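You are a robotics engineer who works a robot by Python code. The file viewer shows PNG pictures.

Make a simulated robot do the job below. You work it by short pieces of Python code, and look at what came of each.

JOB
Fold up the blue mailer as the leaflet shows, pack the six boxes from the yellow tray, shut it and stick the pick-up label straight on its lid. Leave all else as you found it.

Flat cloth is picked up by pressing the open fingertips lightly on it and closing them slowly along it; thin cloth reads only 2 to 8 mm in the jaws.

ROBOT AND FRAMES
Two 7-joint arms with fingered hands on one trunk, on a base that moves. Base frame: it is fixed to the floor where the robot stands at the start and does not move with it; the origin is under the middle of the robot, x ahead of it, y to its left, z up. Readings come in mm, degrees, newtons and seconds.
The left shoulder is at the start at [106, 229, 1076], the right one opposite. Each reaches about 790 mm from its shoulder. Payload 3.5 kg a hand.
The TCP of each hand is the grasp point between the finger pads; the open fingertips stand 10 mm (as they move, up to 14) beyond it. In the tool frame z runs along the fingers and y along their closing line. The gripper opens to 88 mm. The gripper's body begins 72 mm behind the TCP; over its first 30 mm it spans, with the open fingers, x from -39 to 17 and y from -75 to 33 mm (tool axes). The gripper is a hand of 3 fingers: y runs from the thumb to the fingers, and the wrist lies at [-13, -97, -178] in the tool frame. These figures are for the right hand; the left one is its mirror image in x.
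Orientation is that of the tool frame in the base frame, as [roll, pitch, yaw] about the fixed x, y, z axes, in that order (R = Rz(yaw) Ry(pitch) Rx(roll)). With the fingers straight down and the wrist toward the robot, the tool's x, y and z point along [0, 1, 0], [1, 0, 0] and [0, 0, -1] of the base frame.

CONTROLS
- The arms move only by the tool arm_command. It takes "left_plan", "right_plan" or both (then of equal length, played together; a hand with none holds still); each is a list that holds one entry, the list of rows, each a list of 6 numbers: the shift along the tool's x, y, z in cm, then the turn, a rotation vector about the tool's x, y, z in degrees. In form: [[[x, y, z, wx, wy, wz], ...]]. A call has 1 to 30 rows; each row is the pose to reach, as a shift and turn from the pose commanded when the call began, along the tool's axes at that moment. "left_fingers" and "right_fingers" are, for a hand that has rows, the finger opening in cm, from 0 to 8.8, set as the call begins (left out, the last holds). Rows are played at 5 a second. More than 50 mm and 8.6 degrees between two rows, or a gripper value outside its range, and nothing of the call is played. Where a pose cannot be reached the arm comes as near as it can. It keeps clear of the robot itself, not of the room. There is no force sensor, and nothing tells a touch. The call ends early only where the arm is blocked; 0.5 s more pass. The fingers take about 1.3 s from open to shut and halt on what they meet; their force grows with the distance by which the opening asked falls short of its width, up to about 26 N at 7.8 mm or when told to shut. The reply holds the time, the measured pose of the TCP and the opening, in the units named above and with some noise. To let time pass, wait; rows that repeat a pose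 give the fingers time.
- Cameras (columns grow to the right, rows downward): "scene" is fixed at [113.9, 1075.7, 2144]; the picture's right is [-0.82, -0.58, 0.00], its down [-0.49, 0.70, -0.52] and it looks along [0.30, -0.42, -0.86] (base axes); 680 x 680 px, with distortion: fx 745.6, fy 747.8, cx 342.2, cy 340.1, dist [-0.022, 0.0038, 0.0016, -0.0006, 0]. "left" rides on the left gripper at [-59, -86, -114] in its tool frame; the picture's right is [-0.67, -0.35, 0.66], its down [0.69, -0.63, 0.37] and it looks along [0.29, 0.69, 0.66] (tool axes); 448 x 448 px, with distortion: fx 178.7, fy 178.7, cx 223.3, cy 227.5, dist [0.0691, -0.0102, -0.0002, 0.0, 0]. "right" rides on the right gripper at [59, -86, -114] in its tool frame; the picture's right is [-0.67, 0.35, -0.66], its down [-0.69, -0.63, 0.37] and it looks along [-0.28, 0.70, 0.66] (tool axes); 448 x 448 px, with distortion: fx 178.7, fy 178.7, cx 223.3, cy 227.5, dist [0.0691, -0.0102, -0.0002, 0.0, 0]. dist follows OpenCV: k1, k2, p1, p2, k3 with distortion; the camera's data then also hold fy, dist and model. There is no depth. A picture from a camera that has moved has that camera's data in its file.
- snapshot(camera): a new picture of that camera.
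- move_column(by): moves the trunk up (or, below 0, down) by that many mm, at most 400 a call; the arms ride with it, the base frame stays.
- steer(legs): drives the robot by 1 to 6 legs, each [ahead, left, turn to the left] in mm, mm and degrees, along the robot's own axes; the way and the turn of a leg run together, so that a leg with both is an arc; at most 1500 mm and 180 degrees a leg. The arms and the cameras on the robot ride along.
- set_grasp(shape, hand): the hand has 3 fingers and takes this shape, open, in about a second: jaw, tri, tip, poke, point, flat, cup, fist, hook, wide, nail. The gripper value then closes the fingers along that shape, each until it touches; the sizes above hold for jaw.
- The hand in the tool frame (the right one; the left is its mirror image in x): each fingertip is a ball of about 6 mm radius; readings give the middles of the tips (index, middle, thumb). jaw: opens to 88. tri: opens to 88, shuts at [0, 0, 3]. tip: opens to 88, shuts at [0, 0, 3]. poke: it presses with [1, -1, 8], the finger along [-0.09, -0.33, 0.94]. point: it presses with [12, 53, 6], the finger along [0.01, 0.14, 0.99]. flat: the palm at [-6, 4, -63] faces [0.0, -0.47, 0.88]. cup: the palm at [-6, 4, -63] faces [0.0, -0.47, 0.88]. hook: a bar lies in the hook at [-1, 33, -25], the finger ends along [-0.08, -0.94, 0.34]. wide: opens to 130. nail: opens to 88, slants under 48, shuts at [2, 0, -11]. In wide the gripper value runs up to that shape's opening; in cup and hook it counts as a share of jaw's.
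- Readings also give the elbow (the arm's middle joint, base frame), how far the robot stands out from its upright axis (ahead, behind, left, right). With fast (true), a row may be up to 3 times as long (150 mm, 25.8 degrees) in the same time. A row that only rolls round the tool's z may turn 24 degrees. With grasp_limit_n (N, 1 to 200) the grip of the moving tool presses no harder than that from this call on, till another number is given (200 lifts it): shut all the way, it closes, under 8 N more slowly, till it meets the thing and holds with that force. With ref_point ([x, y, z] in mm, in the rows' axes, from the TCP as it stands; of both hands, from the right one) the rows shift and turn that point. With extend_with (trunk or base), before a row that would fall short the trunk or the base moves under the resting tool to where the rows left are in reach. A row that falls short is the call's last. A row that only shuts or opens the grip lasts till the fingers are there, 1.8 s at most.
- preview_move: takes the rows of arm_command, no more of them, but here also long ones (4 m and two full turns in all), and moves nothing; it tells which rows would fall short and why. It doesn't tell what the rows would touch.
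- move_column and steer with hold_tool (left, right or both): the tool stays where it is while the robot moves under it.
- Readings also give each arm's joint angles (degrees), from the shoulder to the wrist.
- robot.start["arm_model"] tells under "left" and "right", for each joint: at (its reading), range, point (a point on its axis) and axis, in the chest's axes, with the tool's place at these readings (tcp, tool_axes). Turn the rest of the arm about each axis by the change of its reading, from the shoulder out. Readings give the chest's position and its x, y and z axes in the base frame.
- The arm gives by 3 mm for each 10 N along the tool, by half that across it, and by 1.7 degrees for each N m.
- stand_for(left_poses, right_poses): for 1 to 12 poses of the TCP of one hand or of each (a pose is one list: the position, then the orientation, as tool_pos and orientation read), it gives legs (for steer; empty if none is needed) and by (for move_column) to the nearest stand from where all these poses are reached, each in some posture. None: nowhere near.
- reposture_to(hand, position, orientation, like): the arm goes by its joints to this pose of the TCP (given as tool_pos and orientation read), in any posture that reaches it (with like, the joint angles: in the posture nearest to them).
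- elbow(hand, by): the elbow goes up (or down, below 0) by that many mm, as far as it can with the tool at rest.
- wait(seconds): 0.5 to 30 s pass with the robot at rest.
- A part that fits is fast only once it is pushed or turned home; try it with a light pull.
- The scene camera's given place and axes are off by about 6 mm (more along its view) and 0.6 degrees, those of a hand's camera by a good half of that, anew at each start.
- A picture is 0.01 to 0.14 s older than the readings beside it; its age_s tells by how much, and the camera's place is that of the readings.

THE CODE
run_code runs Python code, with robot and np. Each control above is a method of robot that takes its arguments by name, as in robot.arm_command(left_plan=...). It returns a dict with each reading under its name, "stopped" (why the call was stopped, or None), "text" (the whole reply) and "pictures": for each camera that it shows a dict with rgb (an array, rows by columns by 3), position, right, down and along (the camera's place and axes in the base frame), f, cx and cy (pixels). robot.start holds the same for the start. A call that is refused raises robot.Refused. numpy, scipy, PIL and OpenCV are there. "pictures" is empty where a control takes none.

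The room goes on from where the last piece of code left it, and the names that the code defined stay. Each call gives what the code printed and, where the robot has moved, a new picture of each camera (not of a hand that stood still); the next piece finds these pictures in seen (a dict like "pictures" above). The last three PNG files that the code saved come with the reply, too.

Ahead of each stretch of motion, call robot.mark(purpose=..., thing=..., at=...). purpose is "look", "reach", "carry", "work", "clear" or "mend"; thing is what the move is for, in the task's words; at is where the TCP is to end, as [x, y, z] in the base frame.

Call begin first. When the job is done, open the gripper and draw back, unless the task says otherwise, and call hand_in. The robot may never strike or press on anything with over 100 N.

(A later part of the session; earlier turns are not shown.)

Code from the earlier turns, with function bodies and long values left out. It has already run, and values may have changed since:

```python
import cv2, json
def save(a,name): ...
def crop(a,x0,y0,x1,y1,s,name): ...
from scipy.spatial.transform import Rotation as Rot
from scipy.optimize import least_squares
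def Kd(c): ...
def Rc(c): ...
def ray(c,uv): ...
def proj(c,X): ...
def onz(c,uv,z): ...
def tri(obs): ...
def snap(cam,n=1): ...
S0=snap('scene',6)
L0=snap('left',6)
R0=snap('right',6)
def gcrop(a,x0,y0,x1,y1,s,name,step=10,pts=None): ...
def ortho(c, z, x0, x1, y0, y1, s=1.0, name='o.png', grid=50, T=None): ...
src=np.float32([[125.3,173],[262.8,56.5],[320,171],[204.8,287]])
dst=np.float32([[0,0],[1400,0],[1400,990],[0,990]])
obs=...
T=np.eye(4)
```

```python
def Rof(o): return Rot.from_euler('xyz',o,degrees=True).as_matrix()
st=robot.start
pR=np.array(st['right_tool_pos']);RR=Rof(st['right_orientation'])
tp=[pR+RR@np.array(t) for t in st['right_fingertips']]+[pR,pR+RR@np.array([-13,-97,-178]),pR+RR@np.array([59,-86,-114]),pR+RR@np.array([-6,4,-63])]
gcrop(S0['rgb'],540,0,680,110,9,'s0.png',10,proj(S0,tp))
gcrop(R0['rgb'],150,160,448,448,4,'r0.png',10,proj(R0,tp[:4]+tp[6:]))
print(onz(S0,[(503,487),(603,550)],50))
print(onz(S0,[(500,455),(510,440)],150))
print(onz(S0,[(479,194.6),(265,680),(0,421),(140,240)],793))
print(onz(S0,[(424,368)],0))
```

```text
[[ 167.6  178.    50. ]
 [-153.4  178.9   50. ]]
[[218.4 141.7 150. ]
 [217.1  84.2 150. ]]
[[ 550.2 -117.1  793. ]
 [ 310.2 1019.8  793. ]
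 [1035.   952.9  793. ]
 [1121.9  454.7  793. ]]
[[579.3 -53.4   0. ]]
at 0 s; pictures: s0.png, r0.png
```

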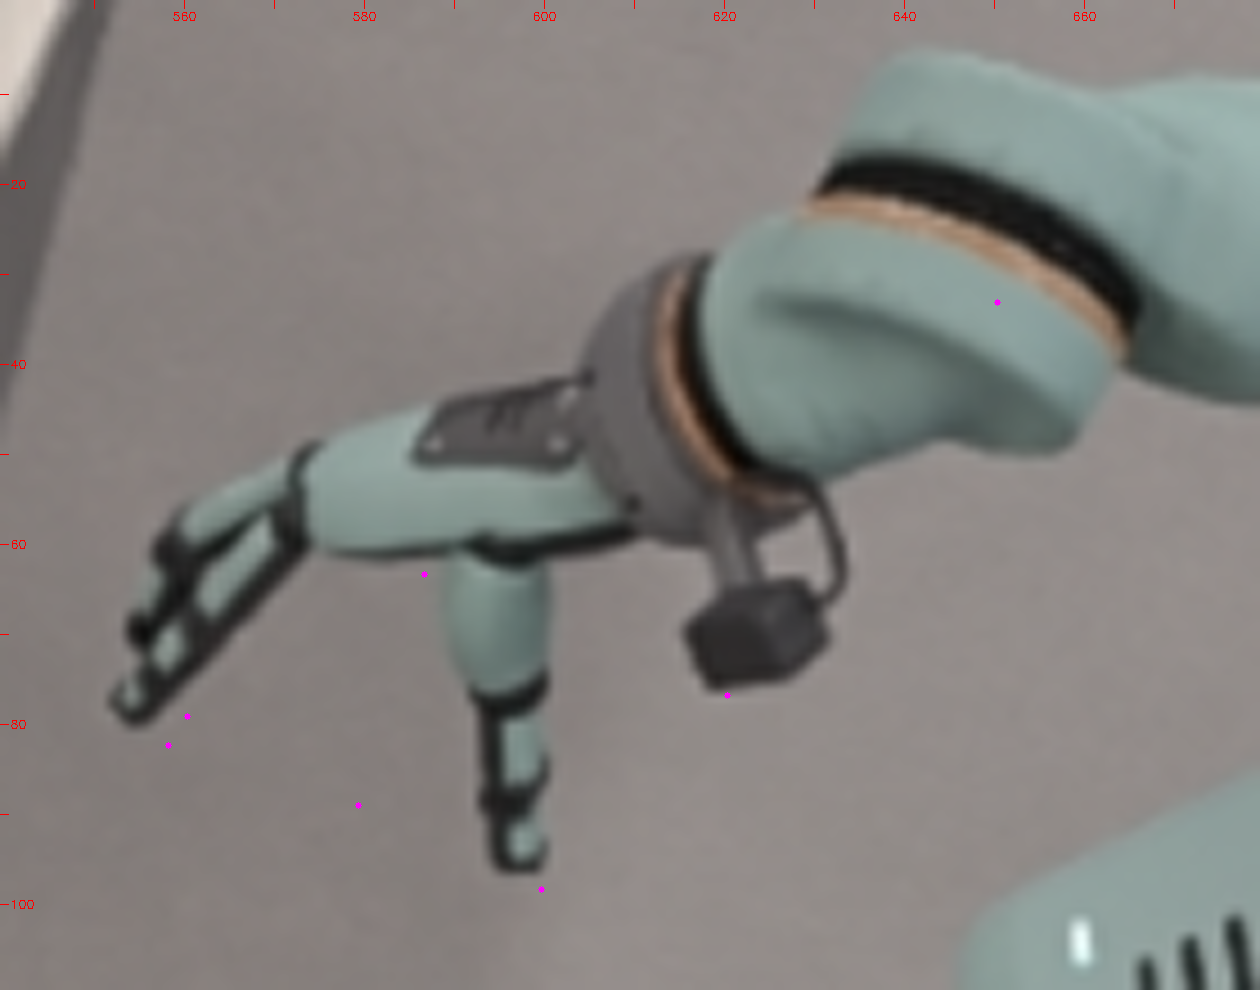

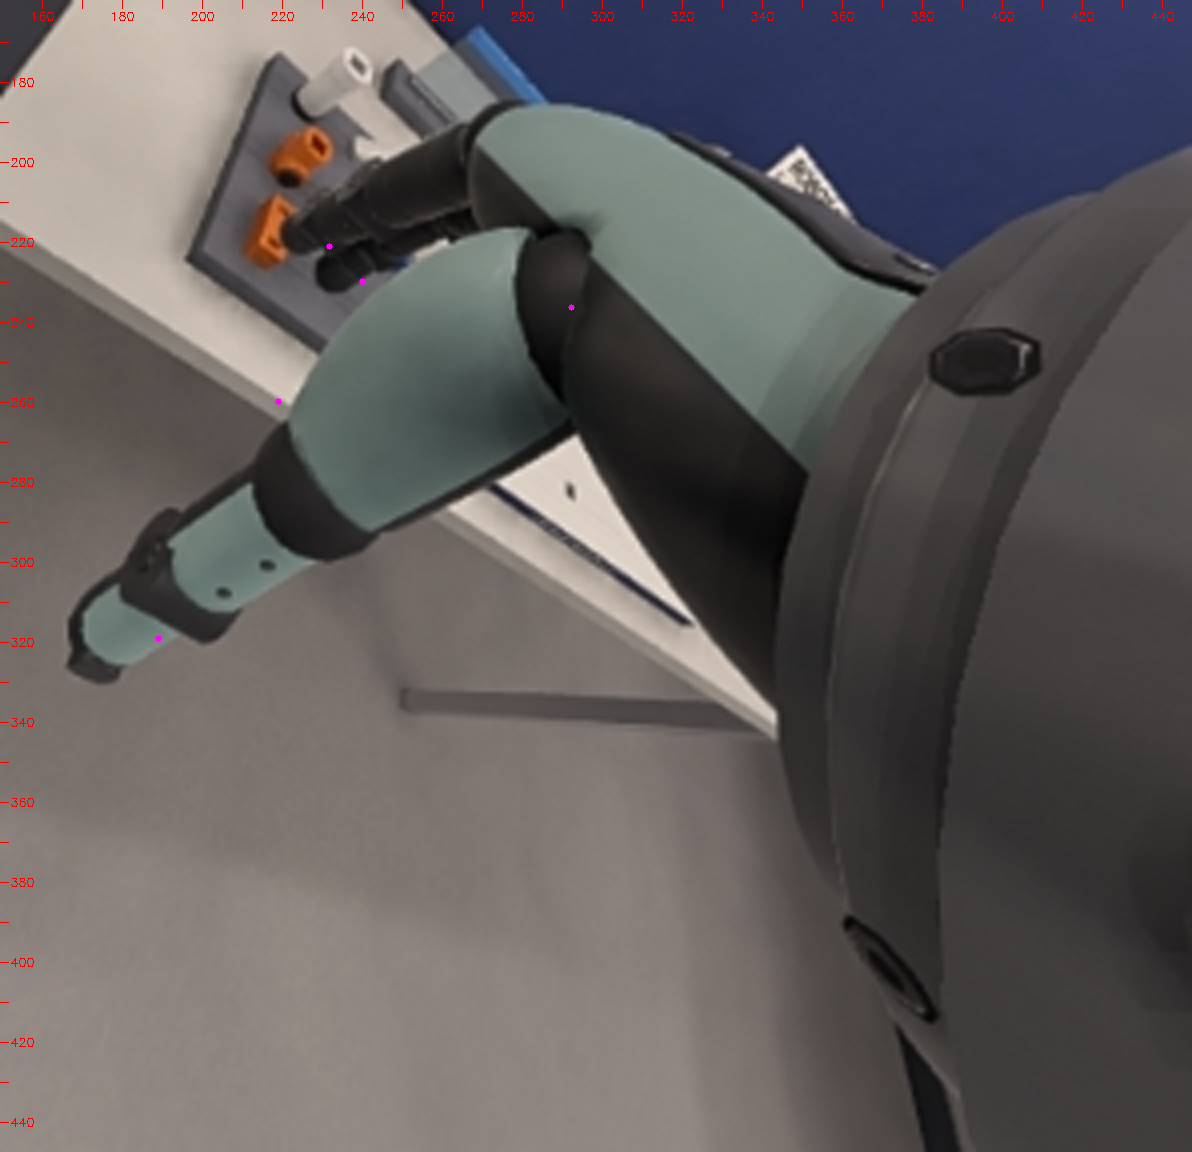

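```python
AM=robot.start['arm_model']
def rv(v): return Rot.from_rotvec(np.array(v,float),degrees=True).as_matrix()
def rodr(a,t):
    K=np.array([[0,-a[2],a[1]],[a[2],0,-a[0]],[-a[1],a[0],0]]); return np.eye(3)+np.sin(t)*K+(1-np.cos(t))*K@K
_M={h:dict(at=np.array(AM[h]['at']),ax=np.array([np.array(a)/np.linalg.norm(a) for a in AM[h]['axis']]),pt=np.array(AM[h]['point']),rg=np.array(AM[h]['range']),tcp=np.array(AM[h]['tcp']),R=Rot.from_matrix(np.array(AM[h]['tool_axes']).T).as_matrix()) for h in AM}
def fk(h,q,chest,full=False):
    m=_M[h]; R=chest[1].copy(); p=chest[0].copy(); P=[];A=[]
    for i in range(7):
        P.append(p+R@m['pt'][i]);A.append(R@m['ax'][i])
        Ri=rodr(m['ax'][i],np.radians(q[i]-m['at'][i])); p=p+R@(m['pt'][i]-Ri@m['pt'][i]); R=R@Ri
    t=p+R@m['tcp']; Rt=R@m['R']
    return (t,Rt,np.array(P),np.array(A)) if full else (t,Rt)
def ik(h,p,R,q0,chest,it=60,cen=0.02):
    m=_M[h]; q=np.array(q0,float); lo,hi=m['rg'][:,0]+2,m['rg'][:,1]-2; mid=(lo+hi)/2
    for k in range(it):
        t,Rt,P,A=fk(h,q,chest,True)
        e=np.r_[(p-t)/300,Rot.from_matrix(R@Rt.T).as_rotvec()]
        J=np.r_[np.cross(A,t-P).T/300,A.T]
        u=(q-mid)/(hi-lo)*2
        w=1/(1+20*u**8); Jw=J*w
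        Ji=(Jw.T@np.linalg.inv(Jw@J.T+1e-4*np.eye(6)))
        dq=Ji@e+(np.eye(7)-Ji@J)@(-cen*u**3*5 if k<it-8 else 0*u)
        n=np.abs(dq).max(); dq*=min(1,0.3/max(n,1e-9))
        q=np.clip(q+np.degrees(dq),lo,hi)
        if n<2e-4 and np.linalg.norm(e)<1e-3: break
    t,Rt=fk(h,q,chest)
    return q,np.linalg.norm(p-t),np.degrees(Rot.from_matrix(R@Rt.T).magnitude())
def chest_of(r): return (np.array(r['chest position'],float),Rot.from_matrix(np.array(r['chest axes']).T).as_matrix())
ch0=chest_of(st)
for h in('left','right'):
    t,Rt,Pj,Aj=fk(h,st[h+'_joint angles'],ch0,True); print(h,t,st[h+'_tool_pos'],Pj[3],st[h+'_elbow'])
r=robot.snapshot(camera='scene'); print(r.keys()); print(r['text'])
def frame(z,y):
    z=np.array(z,float);z/=np.linalg.norm(z);y=np.array(y,float);y=y-z*(y@z);y/=np.linalg.norm(y);return np.c_[np.cross(y,z),y,z]
# robot-frame study: box centre 440 ahead
def allsol(h,p,R,chest,n=25):
    out=[];rg=_M[h]['rg'];rs=np.random.RandomState(0)
    for i in range(n):
        q,e,a=ik(h,np.array(p,float),R,rs.uniform(rg[:,0],rg[:,1])*.8,chest,120)
        if e<1 and a<.5 and not any(np.abs(q-o).max()<25 for o in out): out.append(q)
    return out
for nm,h,p,R in [('hold','right',[420,-50,800],frame([0,0,-1],[1,0,0])),('side','right',[440,-130,830],frame([0,0,-1],[0,1,0])),
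  ('lid0','left',[630,150,845],frame([0.2,-1,0],[.7,0,-.7])),('lid1','left',[400,150,930],frame([0.2,-1,0],[1,0,.1])),('front','left',[280,80,790],frame([.7,-.3,-.6],[.7,0,.7])),('sideL','left',[440,130,830],frame([0,0,-1],[0,-1,0]))]:
    print(nm)
    for q in allsol(h,p,R,ch0): print('   ',q.round(),fk(h,q,ch0,True)[2][3].round())
```

```text
left [ 218.6  562.  1088.3] [220.3, 563.3, 1085.7] [ 282.4  338.9 1297.9] [280.9, 339.3, 1297.8]
right [ 445.7 -315.7 1025.2] [448.0, -316.3, 1022.3] [ 133.5 -515.6 1166.1] [132.8, -517.3, 1165.3]
dict_keys(['stopped', 'text', 'taken', 'pictures'])
taken
hold
    [  85.   43.  -79.  134.   81. -124.  149.] [ 389. -342.  996.]
    [ 25. -12. -27. 131.  96. 142. 141.] [ 157. -151.  761.]
    [  25.  -12.  -27.  131.   27. -142.   72.] [ 158. -153.  761.]
    [ 133.   33. -125.  133. -152.   74.  -58.] [ 383. -228. 1205.]
    [  66.   36.  -61.  133.  151.  143. -148.] [ 353. -339.  905.]
side
    [ 91.  76. -83. 120. -82.  49. 129.] [ 309. -463. 1085.]
    [ 59.  64. -41. 119. 118. -79.  -8.] [ 293. -462.  967.]
    [  63.   67.  -47.  119. -103.   74.  128.] [ 295. -466.  988.]
lid0
    [ 57.  65. -52.  94. -80.  22. -93.] [285. 466. 960.]
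    [ 101.   67. -118.   94.   67.   21.  146.] [ 341.  430. 1094.]
    [ 47.  56. -33.  93. 101. -37. 107.] [269. 450. 907.]
    [ 39.  32.  -4.  93.  90. -68. 110.] [253. 373. 820.]
    [  95.   69. -108.   94. -115.  -16.  -18.] [ 331.  443. 1076.]
    [ 105.  -15.  124.   94.   24. -126.   56.] [ 370.   85. 1005.]
    [  60.  -15.   57.   94.  162.  124. -168.] [298. 140. 836.]
lid1
    [-57. 139.  24. 140. -47. -86. -98.] [ 261.  456. 1152.]
front
    [-45.   9. -38. 141.  33.   8. -45.] [-172.  246.  881.]
    [-36.  21. -45. 142.  71.  24. -88.] [-139.  314.  855.]
    [ -53.   -2.  -34.  141.  120.  -14. -124.] [-182.  183.  906.]
sideL
    [ 91.  76. -83. 120. -82.  49. 129.] [ 309.  463. 1085.]
    [ 59.  64. -41. 119. 118. -79.  -8.] [293. 462. 967.]
    [  63.   67.  -47.  119. -103.   74.  128.] [296. 467. 988.]
at 0 s; pictures: none, as the robot has not moved
```

```python
from scipy.spatial.transform import Slerp
def follow(h,poses,q0,chest,n=8,verbose=True):
    q,e,a=ik(h,np.array(poses[0][1],float),poses[0][2],q0,chest,150); out=[(poses[0][0],q,e,a)]
    for (n0,p0,R0_),(n1,p1,R1) in zip(poses,poses[1:]):
        sl=Slerp([0,1],Rot.from_matrix([R0_,R1])); we=wa=0
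        for t in np.linspace(0,1,n+1)[1:]:
            q,e,a=ik(h,np.array(p0)*(1-t)+np.array(p1)*t,sl(t).as_matrix(),q,chest,25); we=max(we,e);wa=max(wa,a)
        out.append((n1,q,we,wa))
    if verbose:
        for nm,q,e,a in out: print('  %-8s'%nm,q.round(),'err %.1f %.1f'%(e,a),fk(h,q,chest,True)[2][3].round())
    return out
Dn=[0,0,-1]
for E in (450,510):
    c=E+40
    poses=[('pre',[c+100,250,1000],frame([0,-.5,-1],[1,0,0])),('lid0',[c+230,150,845],frame([0.3,-1,-.1],[.7,0,-.7])),('lid1',[c-30,150,930],frame([0.3,-1,-.1],[1,0,.1])),
    ('front',[c-150,80,790],frame([.7,-.3,-.6],[.7,-.3,.7])),('front2',[c-50,80,860],frame([.7,-.3,-.6],[.7,-.3,.7])),('earF',[c-100,190,840],frame(Dn,[1,-1,0])),('earB',[c+100,190,840],frame(Dn,[0,-1,0])),
    ('hold',[c,50,800],frame(Dn,[0,-1,0])),('side0',[c-90,190,780],frame([.7,-.3,-.6],[.7,-.3,.7])),('side1',[c,130,900],frame([0,-.5,-1],[0,-1,0])),('side2',[c,120,830],frame(Dn,[0,-1,0])),('holdF',[c-20,30,800],frame(Dn,[1,0,0])),('rock',[c-30,30,805],frame([.35,0,-1],[1,0,0]))]
    for q0 in ([59,64,-41,119,118,-79,20],[63,67,-47,119,-103,74,128]):
        print(E,q0); follow('left',poses,q0,ch0)
```

```text
450 [59, 64, -41, 119, 118, -79, 20]
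  pre      [ 70.  80. -32. 103. 108. -76.  71.] err 0.0 0.0 [ 269.  494. 1061.]
  lid0     [ 57.  39. -23.  72.  90. -53. 108.] err 0.0 0.0 [324. 376. 890.]
  lid1     [  7.  33.   1. 138.  62. -37.  79.] err 0.0 0.0 [ 88. 405. 791.]
  front    [-29.   9. -29. 141.  24. -12. -28.] err 39.8 5.0 [-110.  264.  815.]
  front2   [ -2.   4. -21. 142.  15. -44.   6.] err 14.9 1.8 [ 28. 253. 749.]
  earF     [ 27.  59.  -7. 142.  94. -98.  46.] err 59.4 9.4 [190. 486. 894.]
  earB     [  66.   46.  -25.   76.  126. -109.  -22.] err 0.0 0.0 [346. 390. 941.]
  hold     [ 65.  44. -45. 103. 108. -84.  -6.] err 0.0 0.0 [344. 380. 924.]
  side0    [-18.  28.  -9. 136.  35.  -8. -11.] err 0.0 0.0 [-49. 377. 812.]
  side1    [ 90.  80. -82. 107. -32.  49.  84.] err 0.0 0.0 [ 292.  476. 1090.]
  side2    [ 94.  69. -85. 108. -76.  52. 121.] err 0.0 0.0 [ 335.  438. 1083.]
  holdF    [  56.   35.  -42.  132. -162.  124.  170.] err 123.3 58.7 [321. 352. 868.]
  rock     [  38.   35.  -39.  142. -162.  109.  170.] err 162.8 68.5 [246. 374. 817.]
450 [63, 67, -47, 119, -103, 74, 128]
  pre      [  60.   45.    7.  103. -162.  126.  170.] err 10.9 6.2 [328. 405. 927.]
  lid0     [  65.  -13.   57.   85. -162.   95.  170.] err 100.8 46.1 [319. 142. 855.]
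  lid1     [  26.  -21.   37.  139. -158.  106.  170.] err 92.8 41.2 [154. 138. 765.]
  front    [ -35.   -4.  -24.  141. -126.   23.  100.] err 34.9 4.7 [-124.  197.  831.]
  front2   [ -10.  -21.  -13.  142. -162.   54.  118.] err 10.4 3.1 [  0. 127. 779.]
  earF     [  26.   51.   -4.  142. -153.  108.  158.] err 66.8 26.3 [189. 462. 861.]
  earB     [ 83.  61. -65.  77. -84.  80.  94.] err 0.1 0.0 [ 349.  422. 1034.]
  hold     [ 92.  56. -84. 104. -86.  49. 134.] err 0.0 0.0 [ 372.  391. 1053.]
  side0    [ -20.    7.    1.  136. -116.   30.  111.] err 0.0 0.0 [-64. 276. 786.]
  side1    [ 54.  64. -30. 105. -76.  70. 106.] err 0.0 0.0 [280. 470. 961.]
  side2    [ 91.  69. -81. 108. -79.  55. 122.] err 0.0 0.0 [ 334.  440. 1073.]
  holdF    [  56.   35.  -42.  132. -162.  124.  170.] err 123.3 58.7 [321. 352. 868.]
  rock     [  38.   35.  -39.  142. -162.  109.  170.] err 162.8 68.5 [246. 374. 817.]
510 [59, 64, -41, 119, 118, -79, 20]
  pre      [ 75.  67. -30.  87. 105. -84.  66.] err 0.0 0.0 [ 318.  456. 1035.]
  lid0     [ 68.  25.  -4.  44.  86. -63.  91.] err 0.0 0.0 [370. 300. 911.]
  lid1     [ 17.  33.  -1. 127.  65. -38.  77.] err 0.0 0.0 [144. 398. 791.]
  front    [-13.  13. -27. 137.  -5. -20.  14.] err 0.0 0.0 [-32. 294. 773.]
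  front2   [ 14.  17. -21. 134.   7. -45.  30.] err 0.0 0.0 [117. 313. 752.]
  earF     [ 39.  66. -20. 132.  92. -85.  40.] err 0.0 0.0 [230. 492. 940.]
  earB     [  76.   35.  -20.   51.  120. -116.  -32.] err 0.0 0.0 [384. 329. 963.]
  hold     [ 67.  35. -38.  86. 110. -93. -13.] err 0.0 0.0 [359. 339. 914.]
  side0    [ -6.  27.  -8. 129.  34. -14.  -4.] err 0.0 0.0 [ 12. 375. 785.]
  side1    [ 91.  71. -81.  90. -35.  58.  80.] err 0.0 0.0 [ 326.  448. 1077.]
  side2    [ 92.  61. -81.  91. -75.  61. 110.] err 0.0 0.0 [ 359.  411. 1065.]
  holdF    [  85.   40.  -72.  110.   73. -106.  122.] err 0.0 0.0 [393. 327. 991.]
  rock     [  42.   12.  -38.  119.   20. -115.   84.] err 0.0 0.0 [255. 255. 785.]
510 [63, 67, -47, 119, -103, 74, 128]
  pre      [  68.   43.    3.   87. -162.  117.  170.] err 5.4 3.2 [353. 385. 951.]
  lid0     [  75.   -3.   59.   60. -162.   81.  170.] err 79.7 42.0 [364. 179. 898.]
  lid1     [  36.  -21.   41.  128. -162.  103.  170.] err 82.8 38.3 [200. 131. 781.]
  front    [ -22.  -11.  -18.  136. -141.   32.  111.] err 0.1 0.0 [-64. 174. 792.]
  front2   [   6.  -21.   -4.  134. -162.   56.  122.] err 14.5 5.4 [ 68. 130. 764.]
  earF     [  35.   52.   -9.  132. -150.  103.  156.] err 60.4 18.7 [227. 455. 875.]
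  earB     [ 91.  50. -72.  51. -80.  88.  79.] err 0.0 0.0 [ 386.  362. 1041.]
  hold     [ 92.  50. -82.  87. -80.  56. 119.] err 0.0 0.0 [ 386.  364. 1042.]
  side0    [ -2.  43. -18. 129. -37. -17.  77.] err 0.0 0.0 [ 44. 441. 823.]
  side1    [ 88.  70. -77.  90. -38.  59.  82.] err 0.0 0.0 [ 325.  450. 1067.]
  side2    [ 92.  61. -80.  91. -75.  61. 110.] err 0.0 0.0 [ 359.  411. 1064.]
  holdF    [  85.   40.  -72.  110.   73. -106.  122.] err 0.0 0.0 [393. 327. 991.]
  rock     [  42.   12.  -38.  119.   20. -115.   84.] err 0.0 0.0 [255. 255. 785.]
at 0 s; pictures: none, as the robot has not moved
```

```python
LOG=[]  # (tag, cam, picture, hand pose)
def hp(r,h): return np.array(r[h+'_tool_pos'],float),Rof(r[h+'_orientation'])
LOG+= [('start','scene',S0,None),('start','left',L0,hp(st,'left')),('start','right',R0,hp(st,'right'))]
th=np.radians(11.8); D=np.array([-81-2.4,501-4.0])
c_,s_=np.cos(-th/2),np.sin(-th/2); al=np.array([c_*D[0]-s_*D[1],s_*D[0]+c_*D[1]])/(np.sin(th/2)/(th/2))
print(al)
robot.mark(purpose='reach',thing='blue mailer',at=[422,283,1022])
r=robot.steer(legs=[[float(al[0]),float(al[1]),11.8]]); print(r['text']); last=r
```

```text
[-31.9 503.8]
time: 3.1
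left_tool_pos: [9.9, 1098.2, 1086.0]
left_orientation: [-179.8, 0.0, 102.3]
left_finger_gap: 87.5
left_shape: jaw
left_fingertips: [[-4.7, 48.7, 2.4], [8.7, 49.9, 3.0], [0.3, -50.0, 1.1]]
left_joint angles: [151.1, 48.7, 77.4, 107.4, 26.6, 129.0, 6.0]
left_elbow: [116.1, 894.6, 1295.3]
right_tool_pos: [419.0, 287.4, 1020.2]
right_orientation: [-179.9, -0.1, 102.3]
right_finger_gap: 87.6
right_shape: jaw
right_fingertips: [[5.0, 49.0, 1.9], [-8.7, 50.3, 2.9], [0.6, -49.7, 0.6]]
right_joint angles: [71.9, 113.0, -33.0, 130.9, -110.1, 81.8, -153.3]
right_elbow: [151.3, 27.1, 1164.7]
trunk travel left (down, up): [-138.0, 317.0]
robot x, y, heading: [-84.3, 500.1, 12.1]
stands out: [512.0, 236.0, 622.0, 593.0]
chest position: [-35.7, 511.9, 1053.9]
chest axes: [[0.9423, 0.2061, -0.2639], [-0.2133, 0.977, 0.0016], [0.2582, 0.0548, 0.9645]]
at 3 s; pictures: scene, right, left
```

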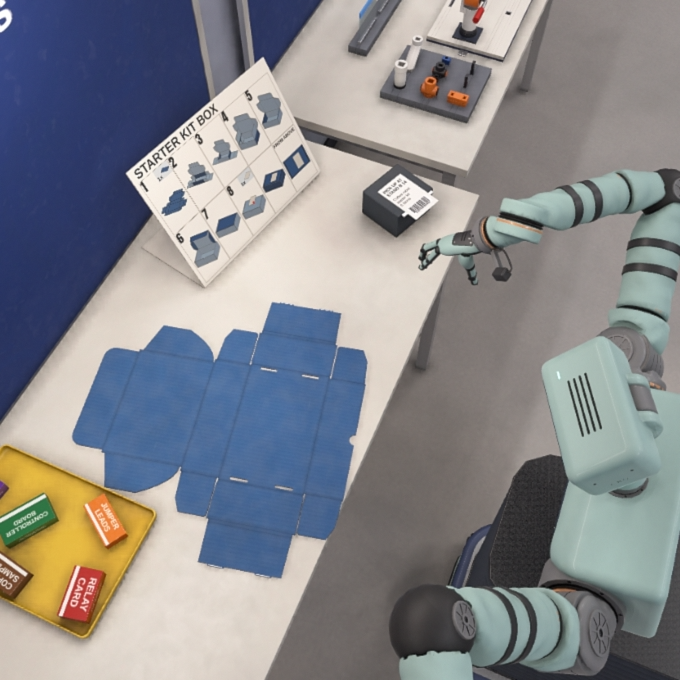

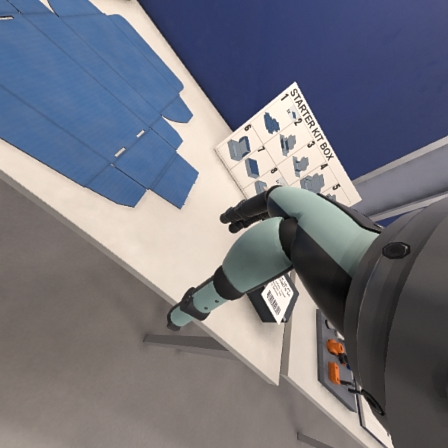

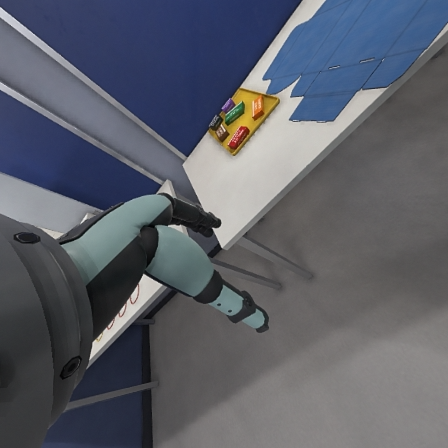

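```python
S1=snap('scene',4);L1=snap('left',5);R1=snap('right',5)
LOG+=[('st','left',L1,hp(last,'left')),('st','right',R1,hp(last,'right'))]
Tb=np.eye(4);Tb[:3,:3]=Rot.from_euler('z',23.8,degrees=True).as_matrix();Tb[:3,3]=[577,643,0]
def o2b(px,py): return (420-py/2.2,310-px/2.2)
fe=[(52,758),(54,1096),(232,1100),(408,1268),(682,1250),(1130,1224),(1132,1100),(1311,1081),(1309,744),(1128,722),(1127,606),(1081,274),(1081,410),(936,565),(420,566),(231,616),(232,740),(272,286),(272,415),(420,222),(932,220),(445,75),(905,70),(412,826),(414,1018),(947,820),(949,1012),(237,1232),(400,736),(400,1110),(962,1104),(962,731)]
FE=np.array([Tb[:3,:3]@np.r_[o2b(*f),793]+Tb[:3,3] for f in fe])
def blue(a):
    a=a.astype(np.float32); g=a.sum(2)+1; return a[...,0]/np.percentile(a[...,0],95)
def patch(c,X,hw=22,s=1.5):
    g=np.arange(-hw,hw+.01,1/s);A,B=np.meshgrid(g,g,indexing='ij');Pn=np.c_[X[0]+A.ravel(),X[1]+B.ravel(),np.full(A.size,X[2])]
    if (((Pn-c['position'])@c['along'])<5).any(): return None
    uv=proj(c,Pn).astype(np.float32).reshape(A.shape+(2,));H,W=c['rgb'].shape[:2]
    if uv.min()<1 or uv.max()>W-2: return None
    return cv2.remap(c['rgb'][...,0].astype(np.float32),uv[...,0],uv[...,1],cv2.INTER_CUBIC)
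def match(cref,Xref,c,Xg,hw=18,sr=16,s=1.5):
    a=patch(cref,Xref,hw,s);b=patch(c,Xg,hw+sr,s)
    if a is None or b is None: return None
    a=cv2.GaussianBlur(a,(0,0),1.5);b=cv2.GaussianBlur(b,(0,0),1.0)
    m=cv2.matchTemplate(b,a,cv2.TM_CCOEFF_NORMED);i,j=np.unravel_index(m.argmax(),m.shape)
    if min(i,j)<1 or i>m.shape[0]-2 or j>m.shape[1]-2: return None
    di=.5*(m[i-1,j]-m[i+1,j])/(m[i-1,j]-2*m[i,j]+m[i+1,j]);dj=.5*(m[i,j-1]-m[i,j+1])/(m[i,j-1]-2*m[i,j]+m[i,j+1])
    X=Xg+np.array([(i+di)/s-sr,(j+dj)/s-sr,0]); return proj(c,X)[0],m[i,j],X-Xg
CAL={'scene':np.zeros(6),'left':np.zeros(6),'right':np.zeros(6)}
def cor(c,cam,d=None):
    d=CAL[cam] if d is None else d
    R=Rc(c); U,_,V=np.linalg.svd(R); R=U@V
    Rn=rv(d[3:]).T@R; o=dict(c); o['position']=np.array(c['position'])+R.T@d[:3]; o['right'],o['down'],o['along']=Rn; return o
OBS=[]  # (cam, picture, point key, uv, sigma)
for i,X in enumerate(FE): OBS.append(('scene',S0,('p',i),proj(S0,X)[0],.3))
for tag,cam,c,_ in LOG:
    if cam=='scene':continue
    n=0
    for i,X in enumerate(FE):
        m=match(S0,X,c,X)
        if m and m[1]>.9: OBS.append((cam,c,('p',i),m[0],.4));n+=1; print(tag,cam,i,m[2][:2],round(float(m[1]),2),end=' | ')
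    print(n)
gcrop(S1['rgb'],400,190,560,300,8,'s0.png',10,proj(S1,[hp(last,'right')[0]+hp(last,'right')[1]@np.array(t) for t in last['right_fingertips']]))
gcrop(L1['rgb'],180,0,448,180,5,'l0.png')
gcrop(R1['rgb'],0,0,260,230,5,'r0.png')
```

```text
start left 1 [-7.4  4.2] 0.99 | start left 3 [-6.   2.1] 0.96 | start left 4 [-6.6  4.5] 0.99 | start left 5 [-5.9  5.7] 1.0 | start left 6 [-6.7  5.3] 0.97 | start left 7 [-6.5  6.5] 0.99 | start left 8 [-5.8  8.4] 0.99 | start left 9 [-6.5  7.8] 0.97 | start left 10 [-6.4  8.4] 0.99 | start left 11 [-8.3  9.8] 0.99 | start left 12 [-9.4  8.2] 1.0 | start left 13 [-6.5  5.3] 0.95 | start left 20 [-8.2  8.5] 0.98 | start left 22 [-9.6  8.3] 0.98 | start left 23 [-8.1  4.7] 0.94 | start left 24 [-7.2  4.6] 0.97 | start left 25 [-7.8  6. ] 0.97 | start left 26 [-6.6  6. ] 0.97 | 18
0
st left 0 [1.3 0.9] 0.99 | st left 1 [-1.  -0.3] 0.99 | st left 2 [-0.  -0.8] 0.98 | st left 14 [-2.7  7.4] 0.95 | st left 15 [0.3 1.5] 0.99 | st left 16 [0.4 1.8] 0.98 | st left 18 [-8.1 -4.5] 0.92 | st left 19 [-2.7  3.9] 0.99 | st left 20 [-0.3  3.2] 0.99 | st left 21 [-1.1  2.6] 0.99 | st left 22 [-0.6  2.3] 0.98 | st left 27 [-0.4 -0.7] 0.98 | 12
st right 7 [-13.4  15.7] 1.0 | st right 13 [-7.3 12.7] 0.97 | 2
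at 3 s; pictures: s0.png, l0.png, r0.png
```

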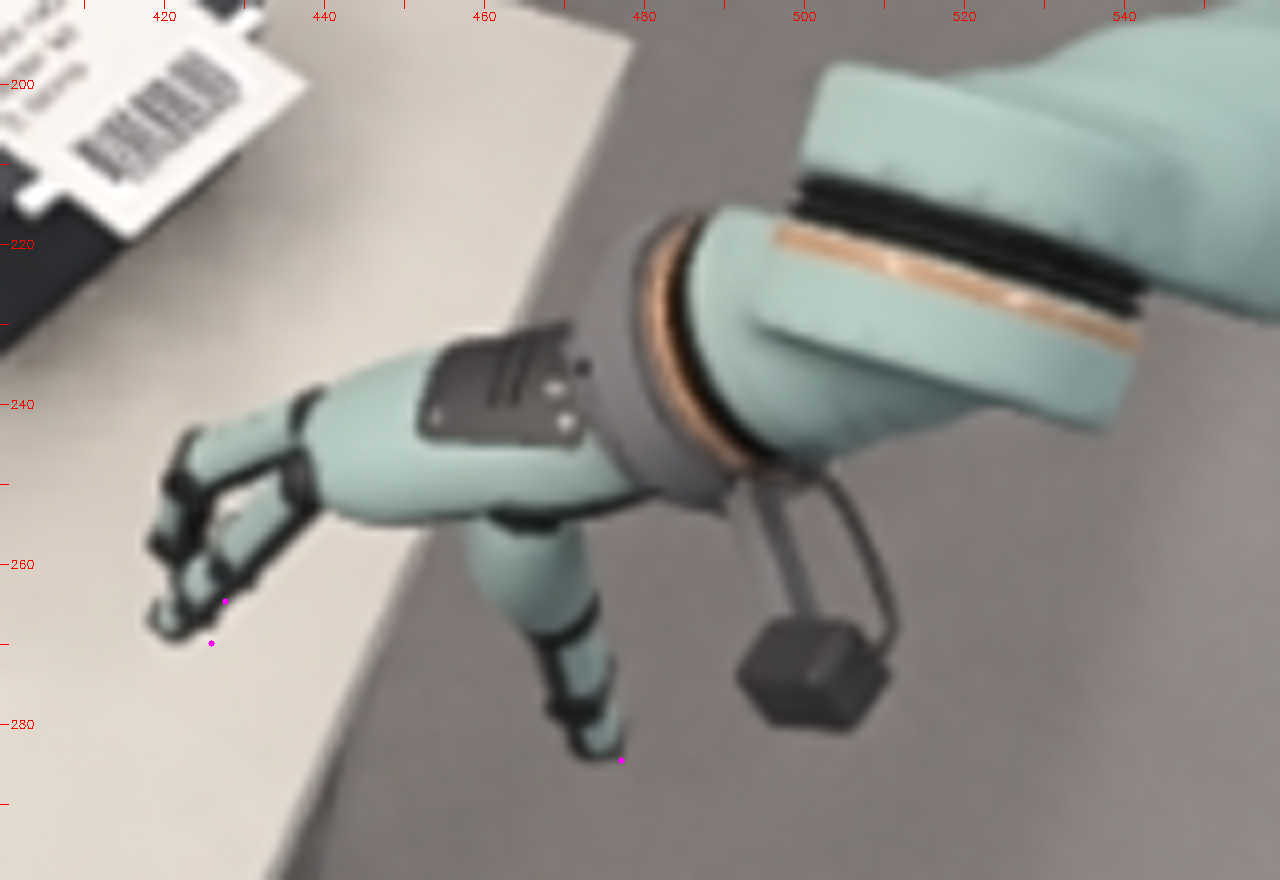

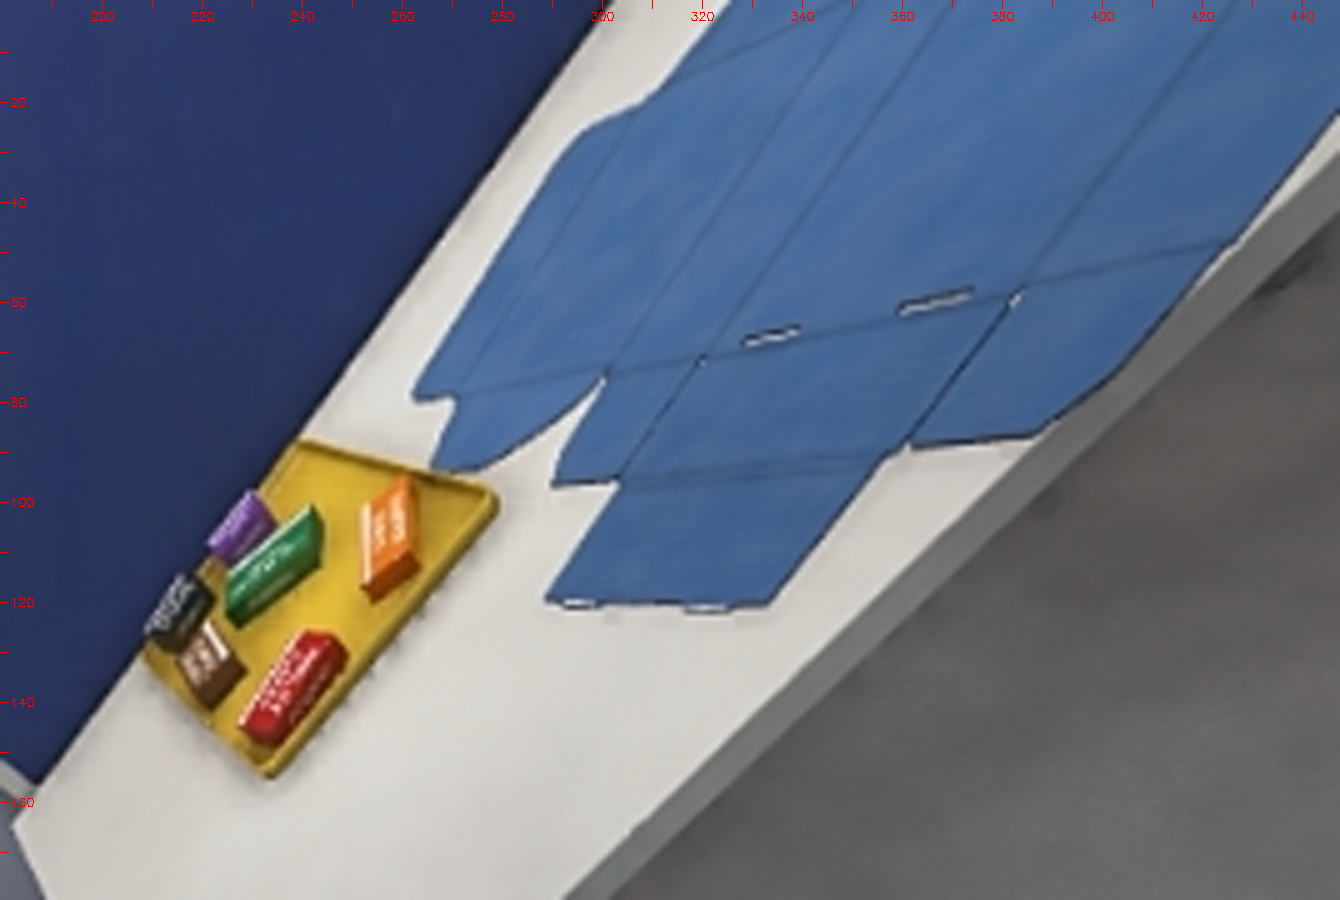

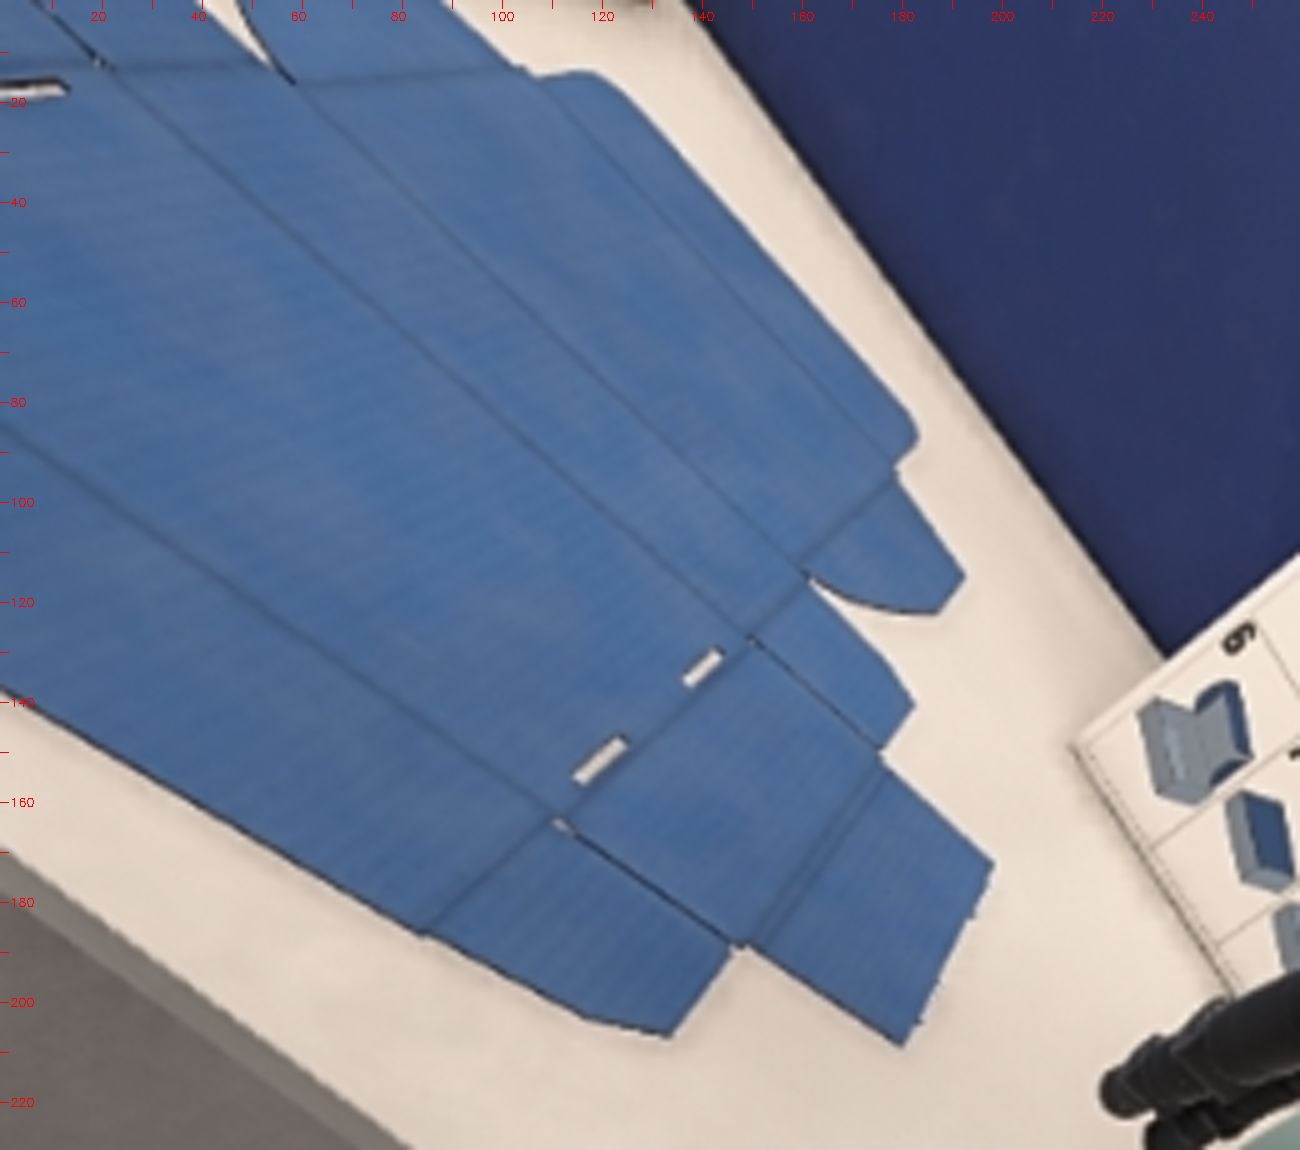

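```python
ZT=793.
PT={('p',i):X.copy() for i,X in enumerate(FE)}
MAN=[('scene',S0,('q','tc'),(479,194.6),.6),('right',R0,('q','tc'),(52.1,165.9),.6),('scene',S0,('q','lr'),(320,171),.6),('left',L0,('q','lr'),(307.4,46.4),.6),('right',R0,('q','lr'),(126.9,61.4),.6),
('scene',S0,('q','ll'),(204.8,287),.6),('left',L0,('q','ll'),(226.1,146.9),.6),('right',R1,('q','ll'),(214.2,148.6),.6),('scene',S0,('q','lab1'),(399.6,173.2),.5),('right',R0,('q','lab1'),(78.5,46.3),.6),
('scene',S0,('q','lab2'),(377.2,191.3),.5),('left',L0,('q','lab2'),(335.8,23),.6),('scene',S0,('q','ltl'),(125.3,173),.6),('left',L0,('q','ltl'),(167.8,87.3),.6)]
for k in set(m[2] for m in MAN): PT[k]=tri([(m[1],m[3]) for m in MAN if m[2]==k])[0]
def rematch(logs,sr=28,thr=.93):
    O=[('scene',S0,('p',i),proj(S0,X)[0],.3) for i,X in enumerate(FE)]
    Sc=cor(S0,'scene')
    for tag,cam,c,_ in logs:
        if cam=='scene':continue
        cc=cor(c,cam);n=0
        for i,X in enumerate(FE):
            X=onz(Sc,proj(S0,X),ZT)[0]; m=match(Sc,X,cc,X,hw=16,sr=sr)
            if m and m[1]>thr: O.append((cam,c,('p',i),m[0],.4));n+=1
        print(tag,cam,n,end='; ')
    return O
def BA(O,pose_sig=(.4,.06)):
    global ZT
    keys=[k for k in PT if sum(o[2]==k for o in O)>1]; O=[o for o in O if o[2] in keys]
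    pics=list({id(o[1]):(o[0],o[1]) for o in O}.values()); pi={id(p[1]):i for i,p in enumerate(pics)}
    x0=np.r_[CAL['scene'],CAL['left'],CAL['right'],ZT,np.zeros(6*len(pics)),np.concatenate([PT[k] for k in keys])]
    ki={k:i for i,k in enumerate(keys)}; n0=19+6*len(pics)
    grp=[[o for o in O if pi[id(o[1])]==i] for i in range(len(pics))]
    def res(x,det=False):
        d={'scene':x[:6],'left':x[6:12],'right':x[12:18]};X=x[n0:].reshape(-1,3);out=[]
        for i,(cam,c) in enumerate(pics):
            e=x[19+6*i:25+6*i]; cc=cor(c,cam,d[cam]+(e if cam!='scene' else 0)); g=grp[i]
            rr=(proj(cc,X[[ki[o[2]] for o in g]])-np.array([o[3] for o in g]))
            if det: print(cam,len(g),'rms %.2f'%np.sqrt((rr**2).mean()),end='; ')
            out.append((rr/np.array([o[4] for o in g])[:,None]).ravel()); out.append(e/np.repeat(pose_sig,3))
        out+=[x[:6]/np.array([5,5,8,.5,.5,.5]),x[6:12]/np.repeat([3,.3],3),x[12:18]/np.repeat([3,.3],3)]
        out.append(np.array([(X[ki[k],2]-x[18])/1.0 for k in keys if k[0]=='p']))
        return np.concatenate(out)
    s=least_squares(res,x0,loss='soft_l1',f_scale=1.5,x_scale='jac',max_nfev=40);x=s.x;res(x,True)
    CAL['scene'],CAL['left'],CAL['right']=x[:6],x[6:12],x[12:18];ZT=x[18]
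    for k in keys: PT[k]=x[n0:].reshape(-1,3)[ki[k]]
    sd=np.sqrt(np.diag(np.linalg.inv(s.J.T@s.J)))
    print('\n',{k:v.round(2).tolist() for k,v in CAL.items()},'ZT %.1f +- %.1f'%(ZT,sd[18]))
np.set_printoptions(precision=2)
O=rematch(LOG);BA(O+MAN)
O=rematch(LOG,5);BA(O+MAN)
print({k[1]:round(PT[k][2]-ZT,1) for k in PT})
print(proj(cor(S1,'scene'),[hp(last,'right')[0]+hp(last,'right')[1]@np.array(t) for t in last['right_fingertips']]))
print(proj(cor(R1,'right'),[hp(last,'right')[0]+hp(last,'right')[1]@np.array(t) for t in last['right_fingertips']]))
```

```text
start left 18; start right 0; st left 11; st right 14; scene 32 rms 0.14; left 22 rms 0.17; left 11 rms 0.42; right 15 rms 0.23; right 3 rms 0.20; Traceback (most recent call last):
  File "code11", line 42, in <module>
    O=rematch(LOG);BA(O+MAN)
                   ~~^^^^^^^
  File "code11", line 39, in BA
    sd=np.sqrt(np.diag(np.linalg.inv(s.J.T@s.J)))
                                     ^^^
AttributeError: J
at 3 s; pictures: none, as the robot has not moved
```

```python
def BA(O,pose_sig=(.4,.06)):
    global ZT
    keys=[k for k in PT if sum(o[2]==k for o in O)>1]; O=[o for o in O if o[2] in keys]
    pics=list({id(o[1]):(o[0],o[1]) for o in O}.values()); pi={id(p[1]):i for i,p in enumerate(pics)}
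    x0=np.r_[CAL['scene'],CAL['left'],CAL['right'],ZT,np.zeros(6*len(pics)),np.concatenate([PT[k] for k in keys])]
    ki={k:i for i,k in enumerate(keys)}; n0=19+6*len(pics)
    grp=[[o for o in O if pi[id(o[1])]==i] for i in range(len(pics))]
    def res(x,det=False):
        d={'scene':x[:6],'left':x[6:12],'right':x[12:18]};X=x[n0:].reshape(-1,3);out=[]
        for i,(cam,c) in enumerate(pics):
            e=x[19+6*i:25+6*i]; cc=cor(c,cam,d[cam]+(e if cam!='scene' else 0)); g=grp[i]
            rr=(proj(cc,X[[ki[o[2]] for o in g]])-np.array([o[3] for o in g]))
            if det: print(cam,len(g),'rms %.2f'%np.sqrt((rr**2).mean()),end='; ')
            out.append((rr/np.array([o[4] for o in g])[:,None]).ravel()); out.append(e/np.repeat(pose_sig,3))
        out+=[x[:6]/np.array([5,5,8,.5,.5,.5]),x[6:12]/np.repeat([3,.3],3),x[12:18]/np.repeat([3,.3],3)]
        out.append(np.array([(X[ki[k],2]-x[18])/1.0 for k in keys if k[0]=='p']))
        return np.concatenate(out)
    s=least_squares(res,x0,loss='soft_l1',f_scale=1.5,x_scale='jac',max_nfev=40);x=s.x;res(x,True)
    CAL['scene'],CAL['left'],CAL['right']=x[:6],x[6:12],x[12:18];ZT=x[18]
    for k in keys: PT[k]=x[n0:].reshape(-1,3)[ki[k]]
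    sd=np.sqrt(np.diag(np.linalg.inv(s.jac.T@s.jac)))
    print('\n',{k:v.round(2).tolist() for k,v in CAL.items()},'ZT %.1f +- %.1f'%(ZT,sd[18]),sd[:18].round(2))
O=rematch(LOG,6);BA(O+MAN)
print({k[1]:round(float(PT[k][2]-ZT),1) for k in PT})
print(proj(cor(S1,'scene'),[hp(last,'right')[0]+hp(last,'right')[1]@np.array(t) for t in last['right_fingertips']]))
print(proj(cor(R1,'right'),[hp(last,'right')[0]+hp(last,'right')[1]@np.array(t) for t in last['right_fingertips']]))
for c,p in((R0,hp(st,'right')),(R1,hp(last,'right'))): print(p[1].T@(c['position']-p[0]),(Rc(c)@p[1]).round(3).tolist())
```

```text
start left 18; start right 0; st left 10; st right 14; scene 31 rms 0.14; left 22 rms 0.17; left 10 rms 0.15; right 15 rms 0.24; right 3 rms 0.20; 
 {'scene': [2.47, -2.6, 6.89, -0.58, 0.13, -0.12], 'left': [-1.96, 6.39, -0.54, 0.16, 0.07, 0.2], 'right': [2.46, 0.49, 1.93, -0.14, -0.06, -0.41]} ZT 797.1 +- 2.8 [4.23 4.51 3.93 0.17 0.18 0.13 2.45 3.13 2.35 0.13 0.15 0.11 3.05 2.37 2.64 0.18 0.22 0.15]
{0: 0.3, 1: 0.0, 2: 0.1, 3: -0.1, 4: -0.0, 5: 0.1, 6: -0.1, 7: -0.2, 8: 0.5, 9: 0.3, 10: 0.5, 11: 0.3, 12: -0.1, 13: -1.5, 14: -0.7, 15: 0.1, 16: 0.1, 17: -4.1, 18: -4.1, 19: -0.3, 20: -0.1, 21: 0.2, 22: 0.3, 23: -0.2, 24: -0.1, 25: -0.3, 26: -0.1, 27: -0.0, 28: -4.1, 29: -4.1, 30: -4.1, 31: -4.1, 'lab1': 74.0, 'll': 1.3, 'ltl': 263.9, 'tc': -2.2, 'lab2': 74.4, 'lr': 1.2}
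[[423.61 263.67]
 [425.36 258.33]
 [475.07 278.45]]
[[230.14 222.04]
 [238.42 230.76]
 [184.94 321.51]]
[  58.8  -85.9 -111.2] [[-0.67, 0.348, -0.656], [-0.686, -0.629, 0.367], [-0.284, 0.695, 0.66]]
[  60.53  -85.4  -111.95] [[-0.67, 0.348, -0.656], [-0.686, -0.629, 0.367], [-0.285, 0.696, 0.66]]
at 3 s; pictures: none, as the robot has not moved
```

```python
for i in range(5):
    c=robot.snapshot(camera='right')['pictures']['right']; print(c['position'],c['along'].round(4).tolist())
for i in range(3):
    r=robot.wait(seconds=0.5); print(r['right_tool_pos'],r['right_orientation'],r['left_tool_pos'],r['robot x, y, heading'],r['chest position'])
r=robot.preview_move(right_plan=[[[5,10,5,0,0,20],[10,20,15,0,0,30]]]); print(r)
```

```text
[ 322.9  328.2 1132.4] [0.7389, -0.1295, -0.6613]
[ 322.9  328.2 1132.4] [0.7389, -0.1295, -0.6613]
[ 322.9  328.2 1132.4] [0.7389, -0.1295, -0.6613]
[ 322.9  328.2 1132.4] [0.7389, -0.1295, -0.6613]
[ 322.9  328.2 1132.4] [0.7389, -0.1295, -0.6613]
[419.3, 289.2, 1021.6] [-179.9, 0.0, 102.3] [9.8, 1099.2, 1085.5] [-84.2, 500.0, 12.1] [-36.4, 514.3, 1052.8]
[419.2, 289.2, 1021.7] [-179.9, 0.0, 102.3] [9.8, 1099.3, 1085.4] [-84.2, 499.9, 12.1] [-36.5, 514.4, 1052.8]
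[419.2, 289.2, 1021.7] [-179.9, 0.0, 102.3] [9.8, 1099.3, 1085.4] [-84.2, 499.9, 12.1] [-36.5, 514.4, 1052.8]
{'stopped': None, 'text': 'every row is in reach\nright fingertips at the last pose, as now bent (base frame): [[640.0, 420.0, 871.0], [637.0, 406.0, 870.0], [544.0, 445.0, 872.0]]', 'every row is in reach': '', 'right fingertips at the last pose, as now bent (base frame)': [[640.0, 420.0, 871.0], [637.0, 406.0, 870.0], [544.0, 445.0, 872.0]], 'pictures': {}}
at 5 s; pictures: scene
```

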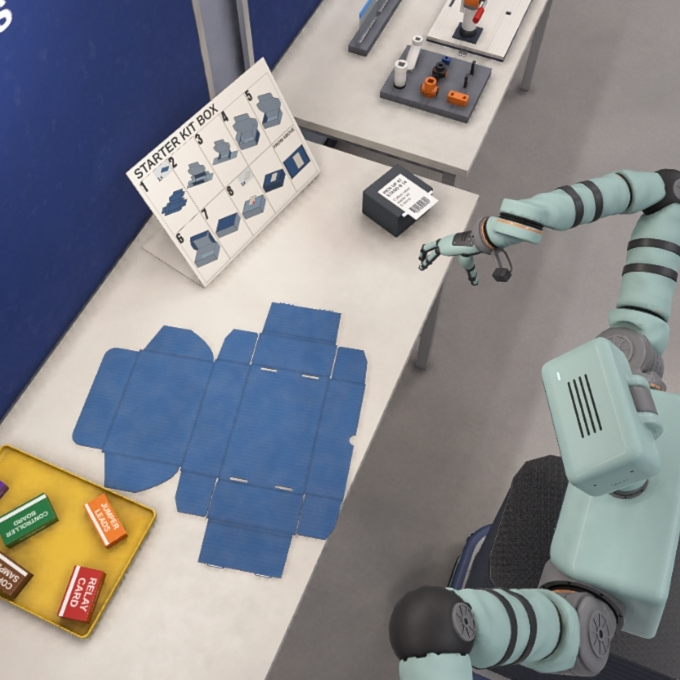

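```python
last=r
Sc=cor(S0,'scene')
# table front edge from scene picture (sub-pixel)
g=S0['rgb'].astype(float).mean(2); E=[]
for v in list(range(205,270,6))+list(range(385,480,6))+list(range(560,676,6)):
    u0=int(479+(265-479)*(v-194.6)/(680-194.6)); seg=g[v,u0-5:u0+6]; d=-np.diff(seg); k=d.argmax(); w=np.clip(d[max(k-1,0):k+2],0,None); E.append((u0-5+.5+(w*np.arange(max(k-1,0),max(k-1,0)+len(w))).sum()/w.sum(),v))
Ep=onz(Sc,E,ZT-1.5); a=np.polyfit(Ep[:,1],Ep[:,0],1); print(a,np.degrees(np.arctan(-a[0])),np.abs(np.polyval(a,Ep[:,1])-Ep[:,0]).max())
TH=np.degrees(np.arctan(-a[0])); RW=rv([0,0,TH]); 
rb=np.array([-84.2,500,0]); e0=np.array([np.polyval(a,600),600,0]); OW=rb+RW[:,0]*((e0-rb)@RW[:,0]); OW[2]=ZT-1.5
print('OW',OW,'edge ahead',(e0-rb)@RW[:,0])
def TW():
    T=np.eye(4);T[:3,:3]=RW;T[:3,3]=OW;return T
def w2b(p): return np.array(p,float)@RW.T+OW
def b2w(p): return (np.array(p,float)-OW)@RW
sl=np.array([b2w(PT[('p',i)]) for i in (23,24,25,26)]); print(sl)
cen=sl.mean(0); dv=(sl[0]+sl[1]-sl[2]-sl[3]); ang=np.degrees(np.arctan2(-dv[0],dv[1])); print(cen,ang)
BOX=[cen[0],cen[1],ang]
def TB(B=None):
    B=BOX if B is None else B
    T=np.eye(4);T[:3,:3]=RW@rv([0,0,B[2]]);T[:3,3]=w2b([B[0],B[1],0]);return T
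ortho(Sc,1.5,-180,420,-310,310,2.2,'o.png',20,TB())
ortho(cor(R1,'right'),1.5,-180,420,-310,310,2.2,'o2.png',20,TB())
```

```text
[ -0.21 514.73] 11.790725140486117 0.6401571009728855
OW [389.71 598.93 795.6 ] edge ahead 484.1278020327664
[[ 197.65  142.89    1.3 ]
 [ 113.46  123.91    1.44]
 [ 249.78  -90.96    1.23]
 [ 165.81 -109.96    1.4 ]]
[181.67  16.47   1.34] 12.592607927939316
at 5 s; pictures: o.png, o2.png
```

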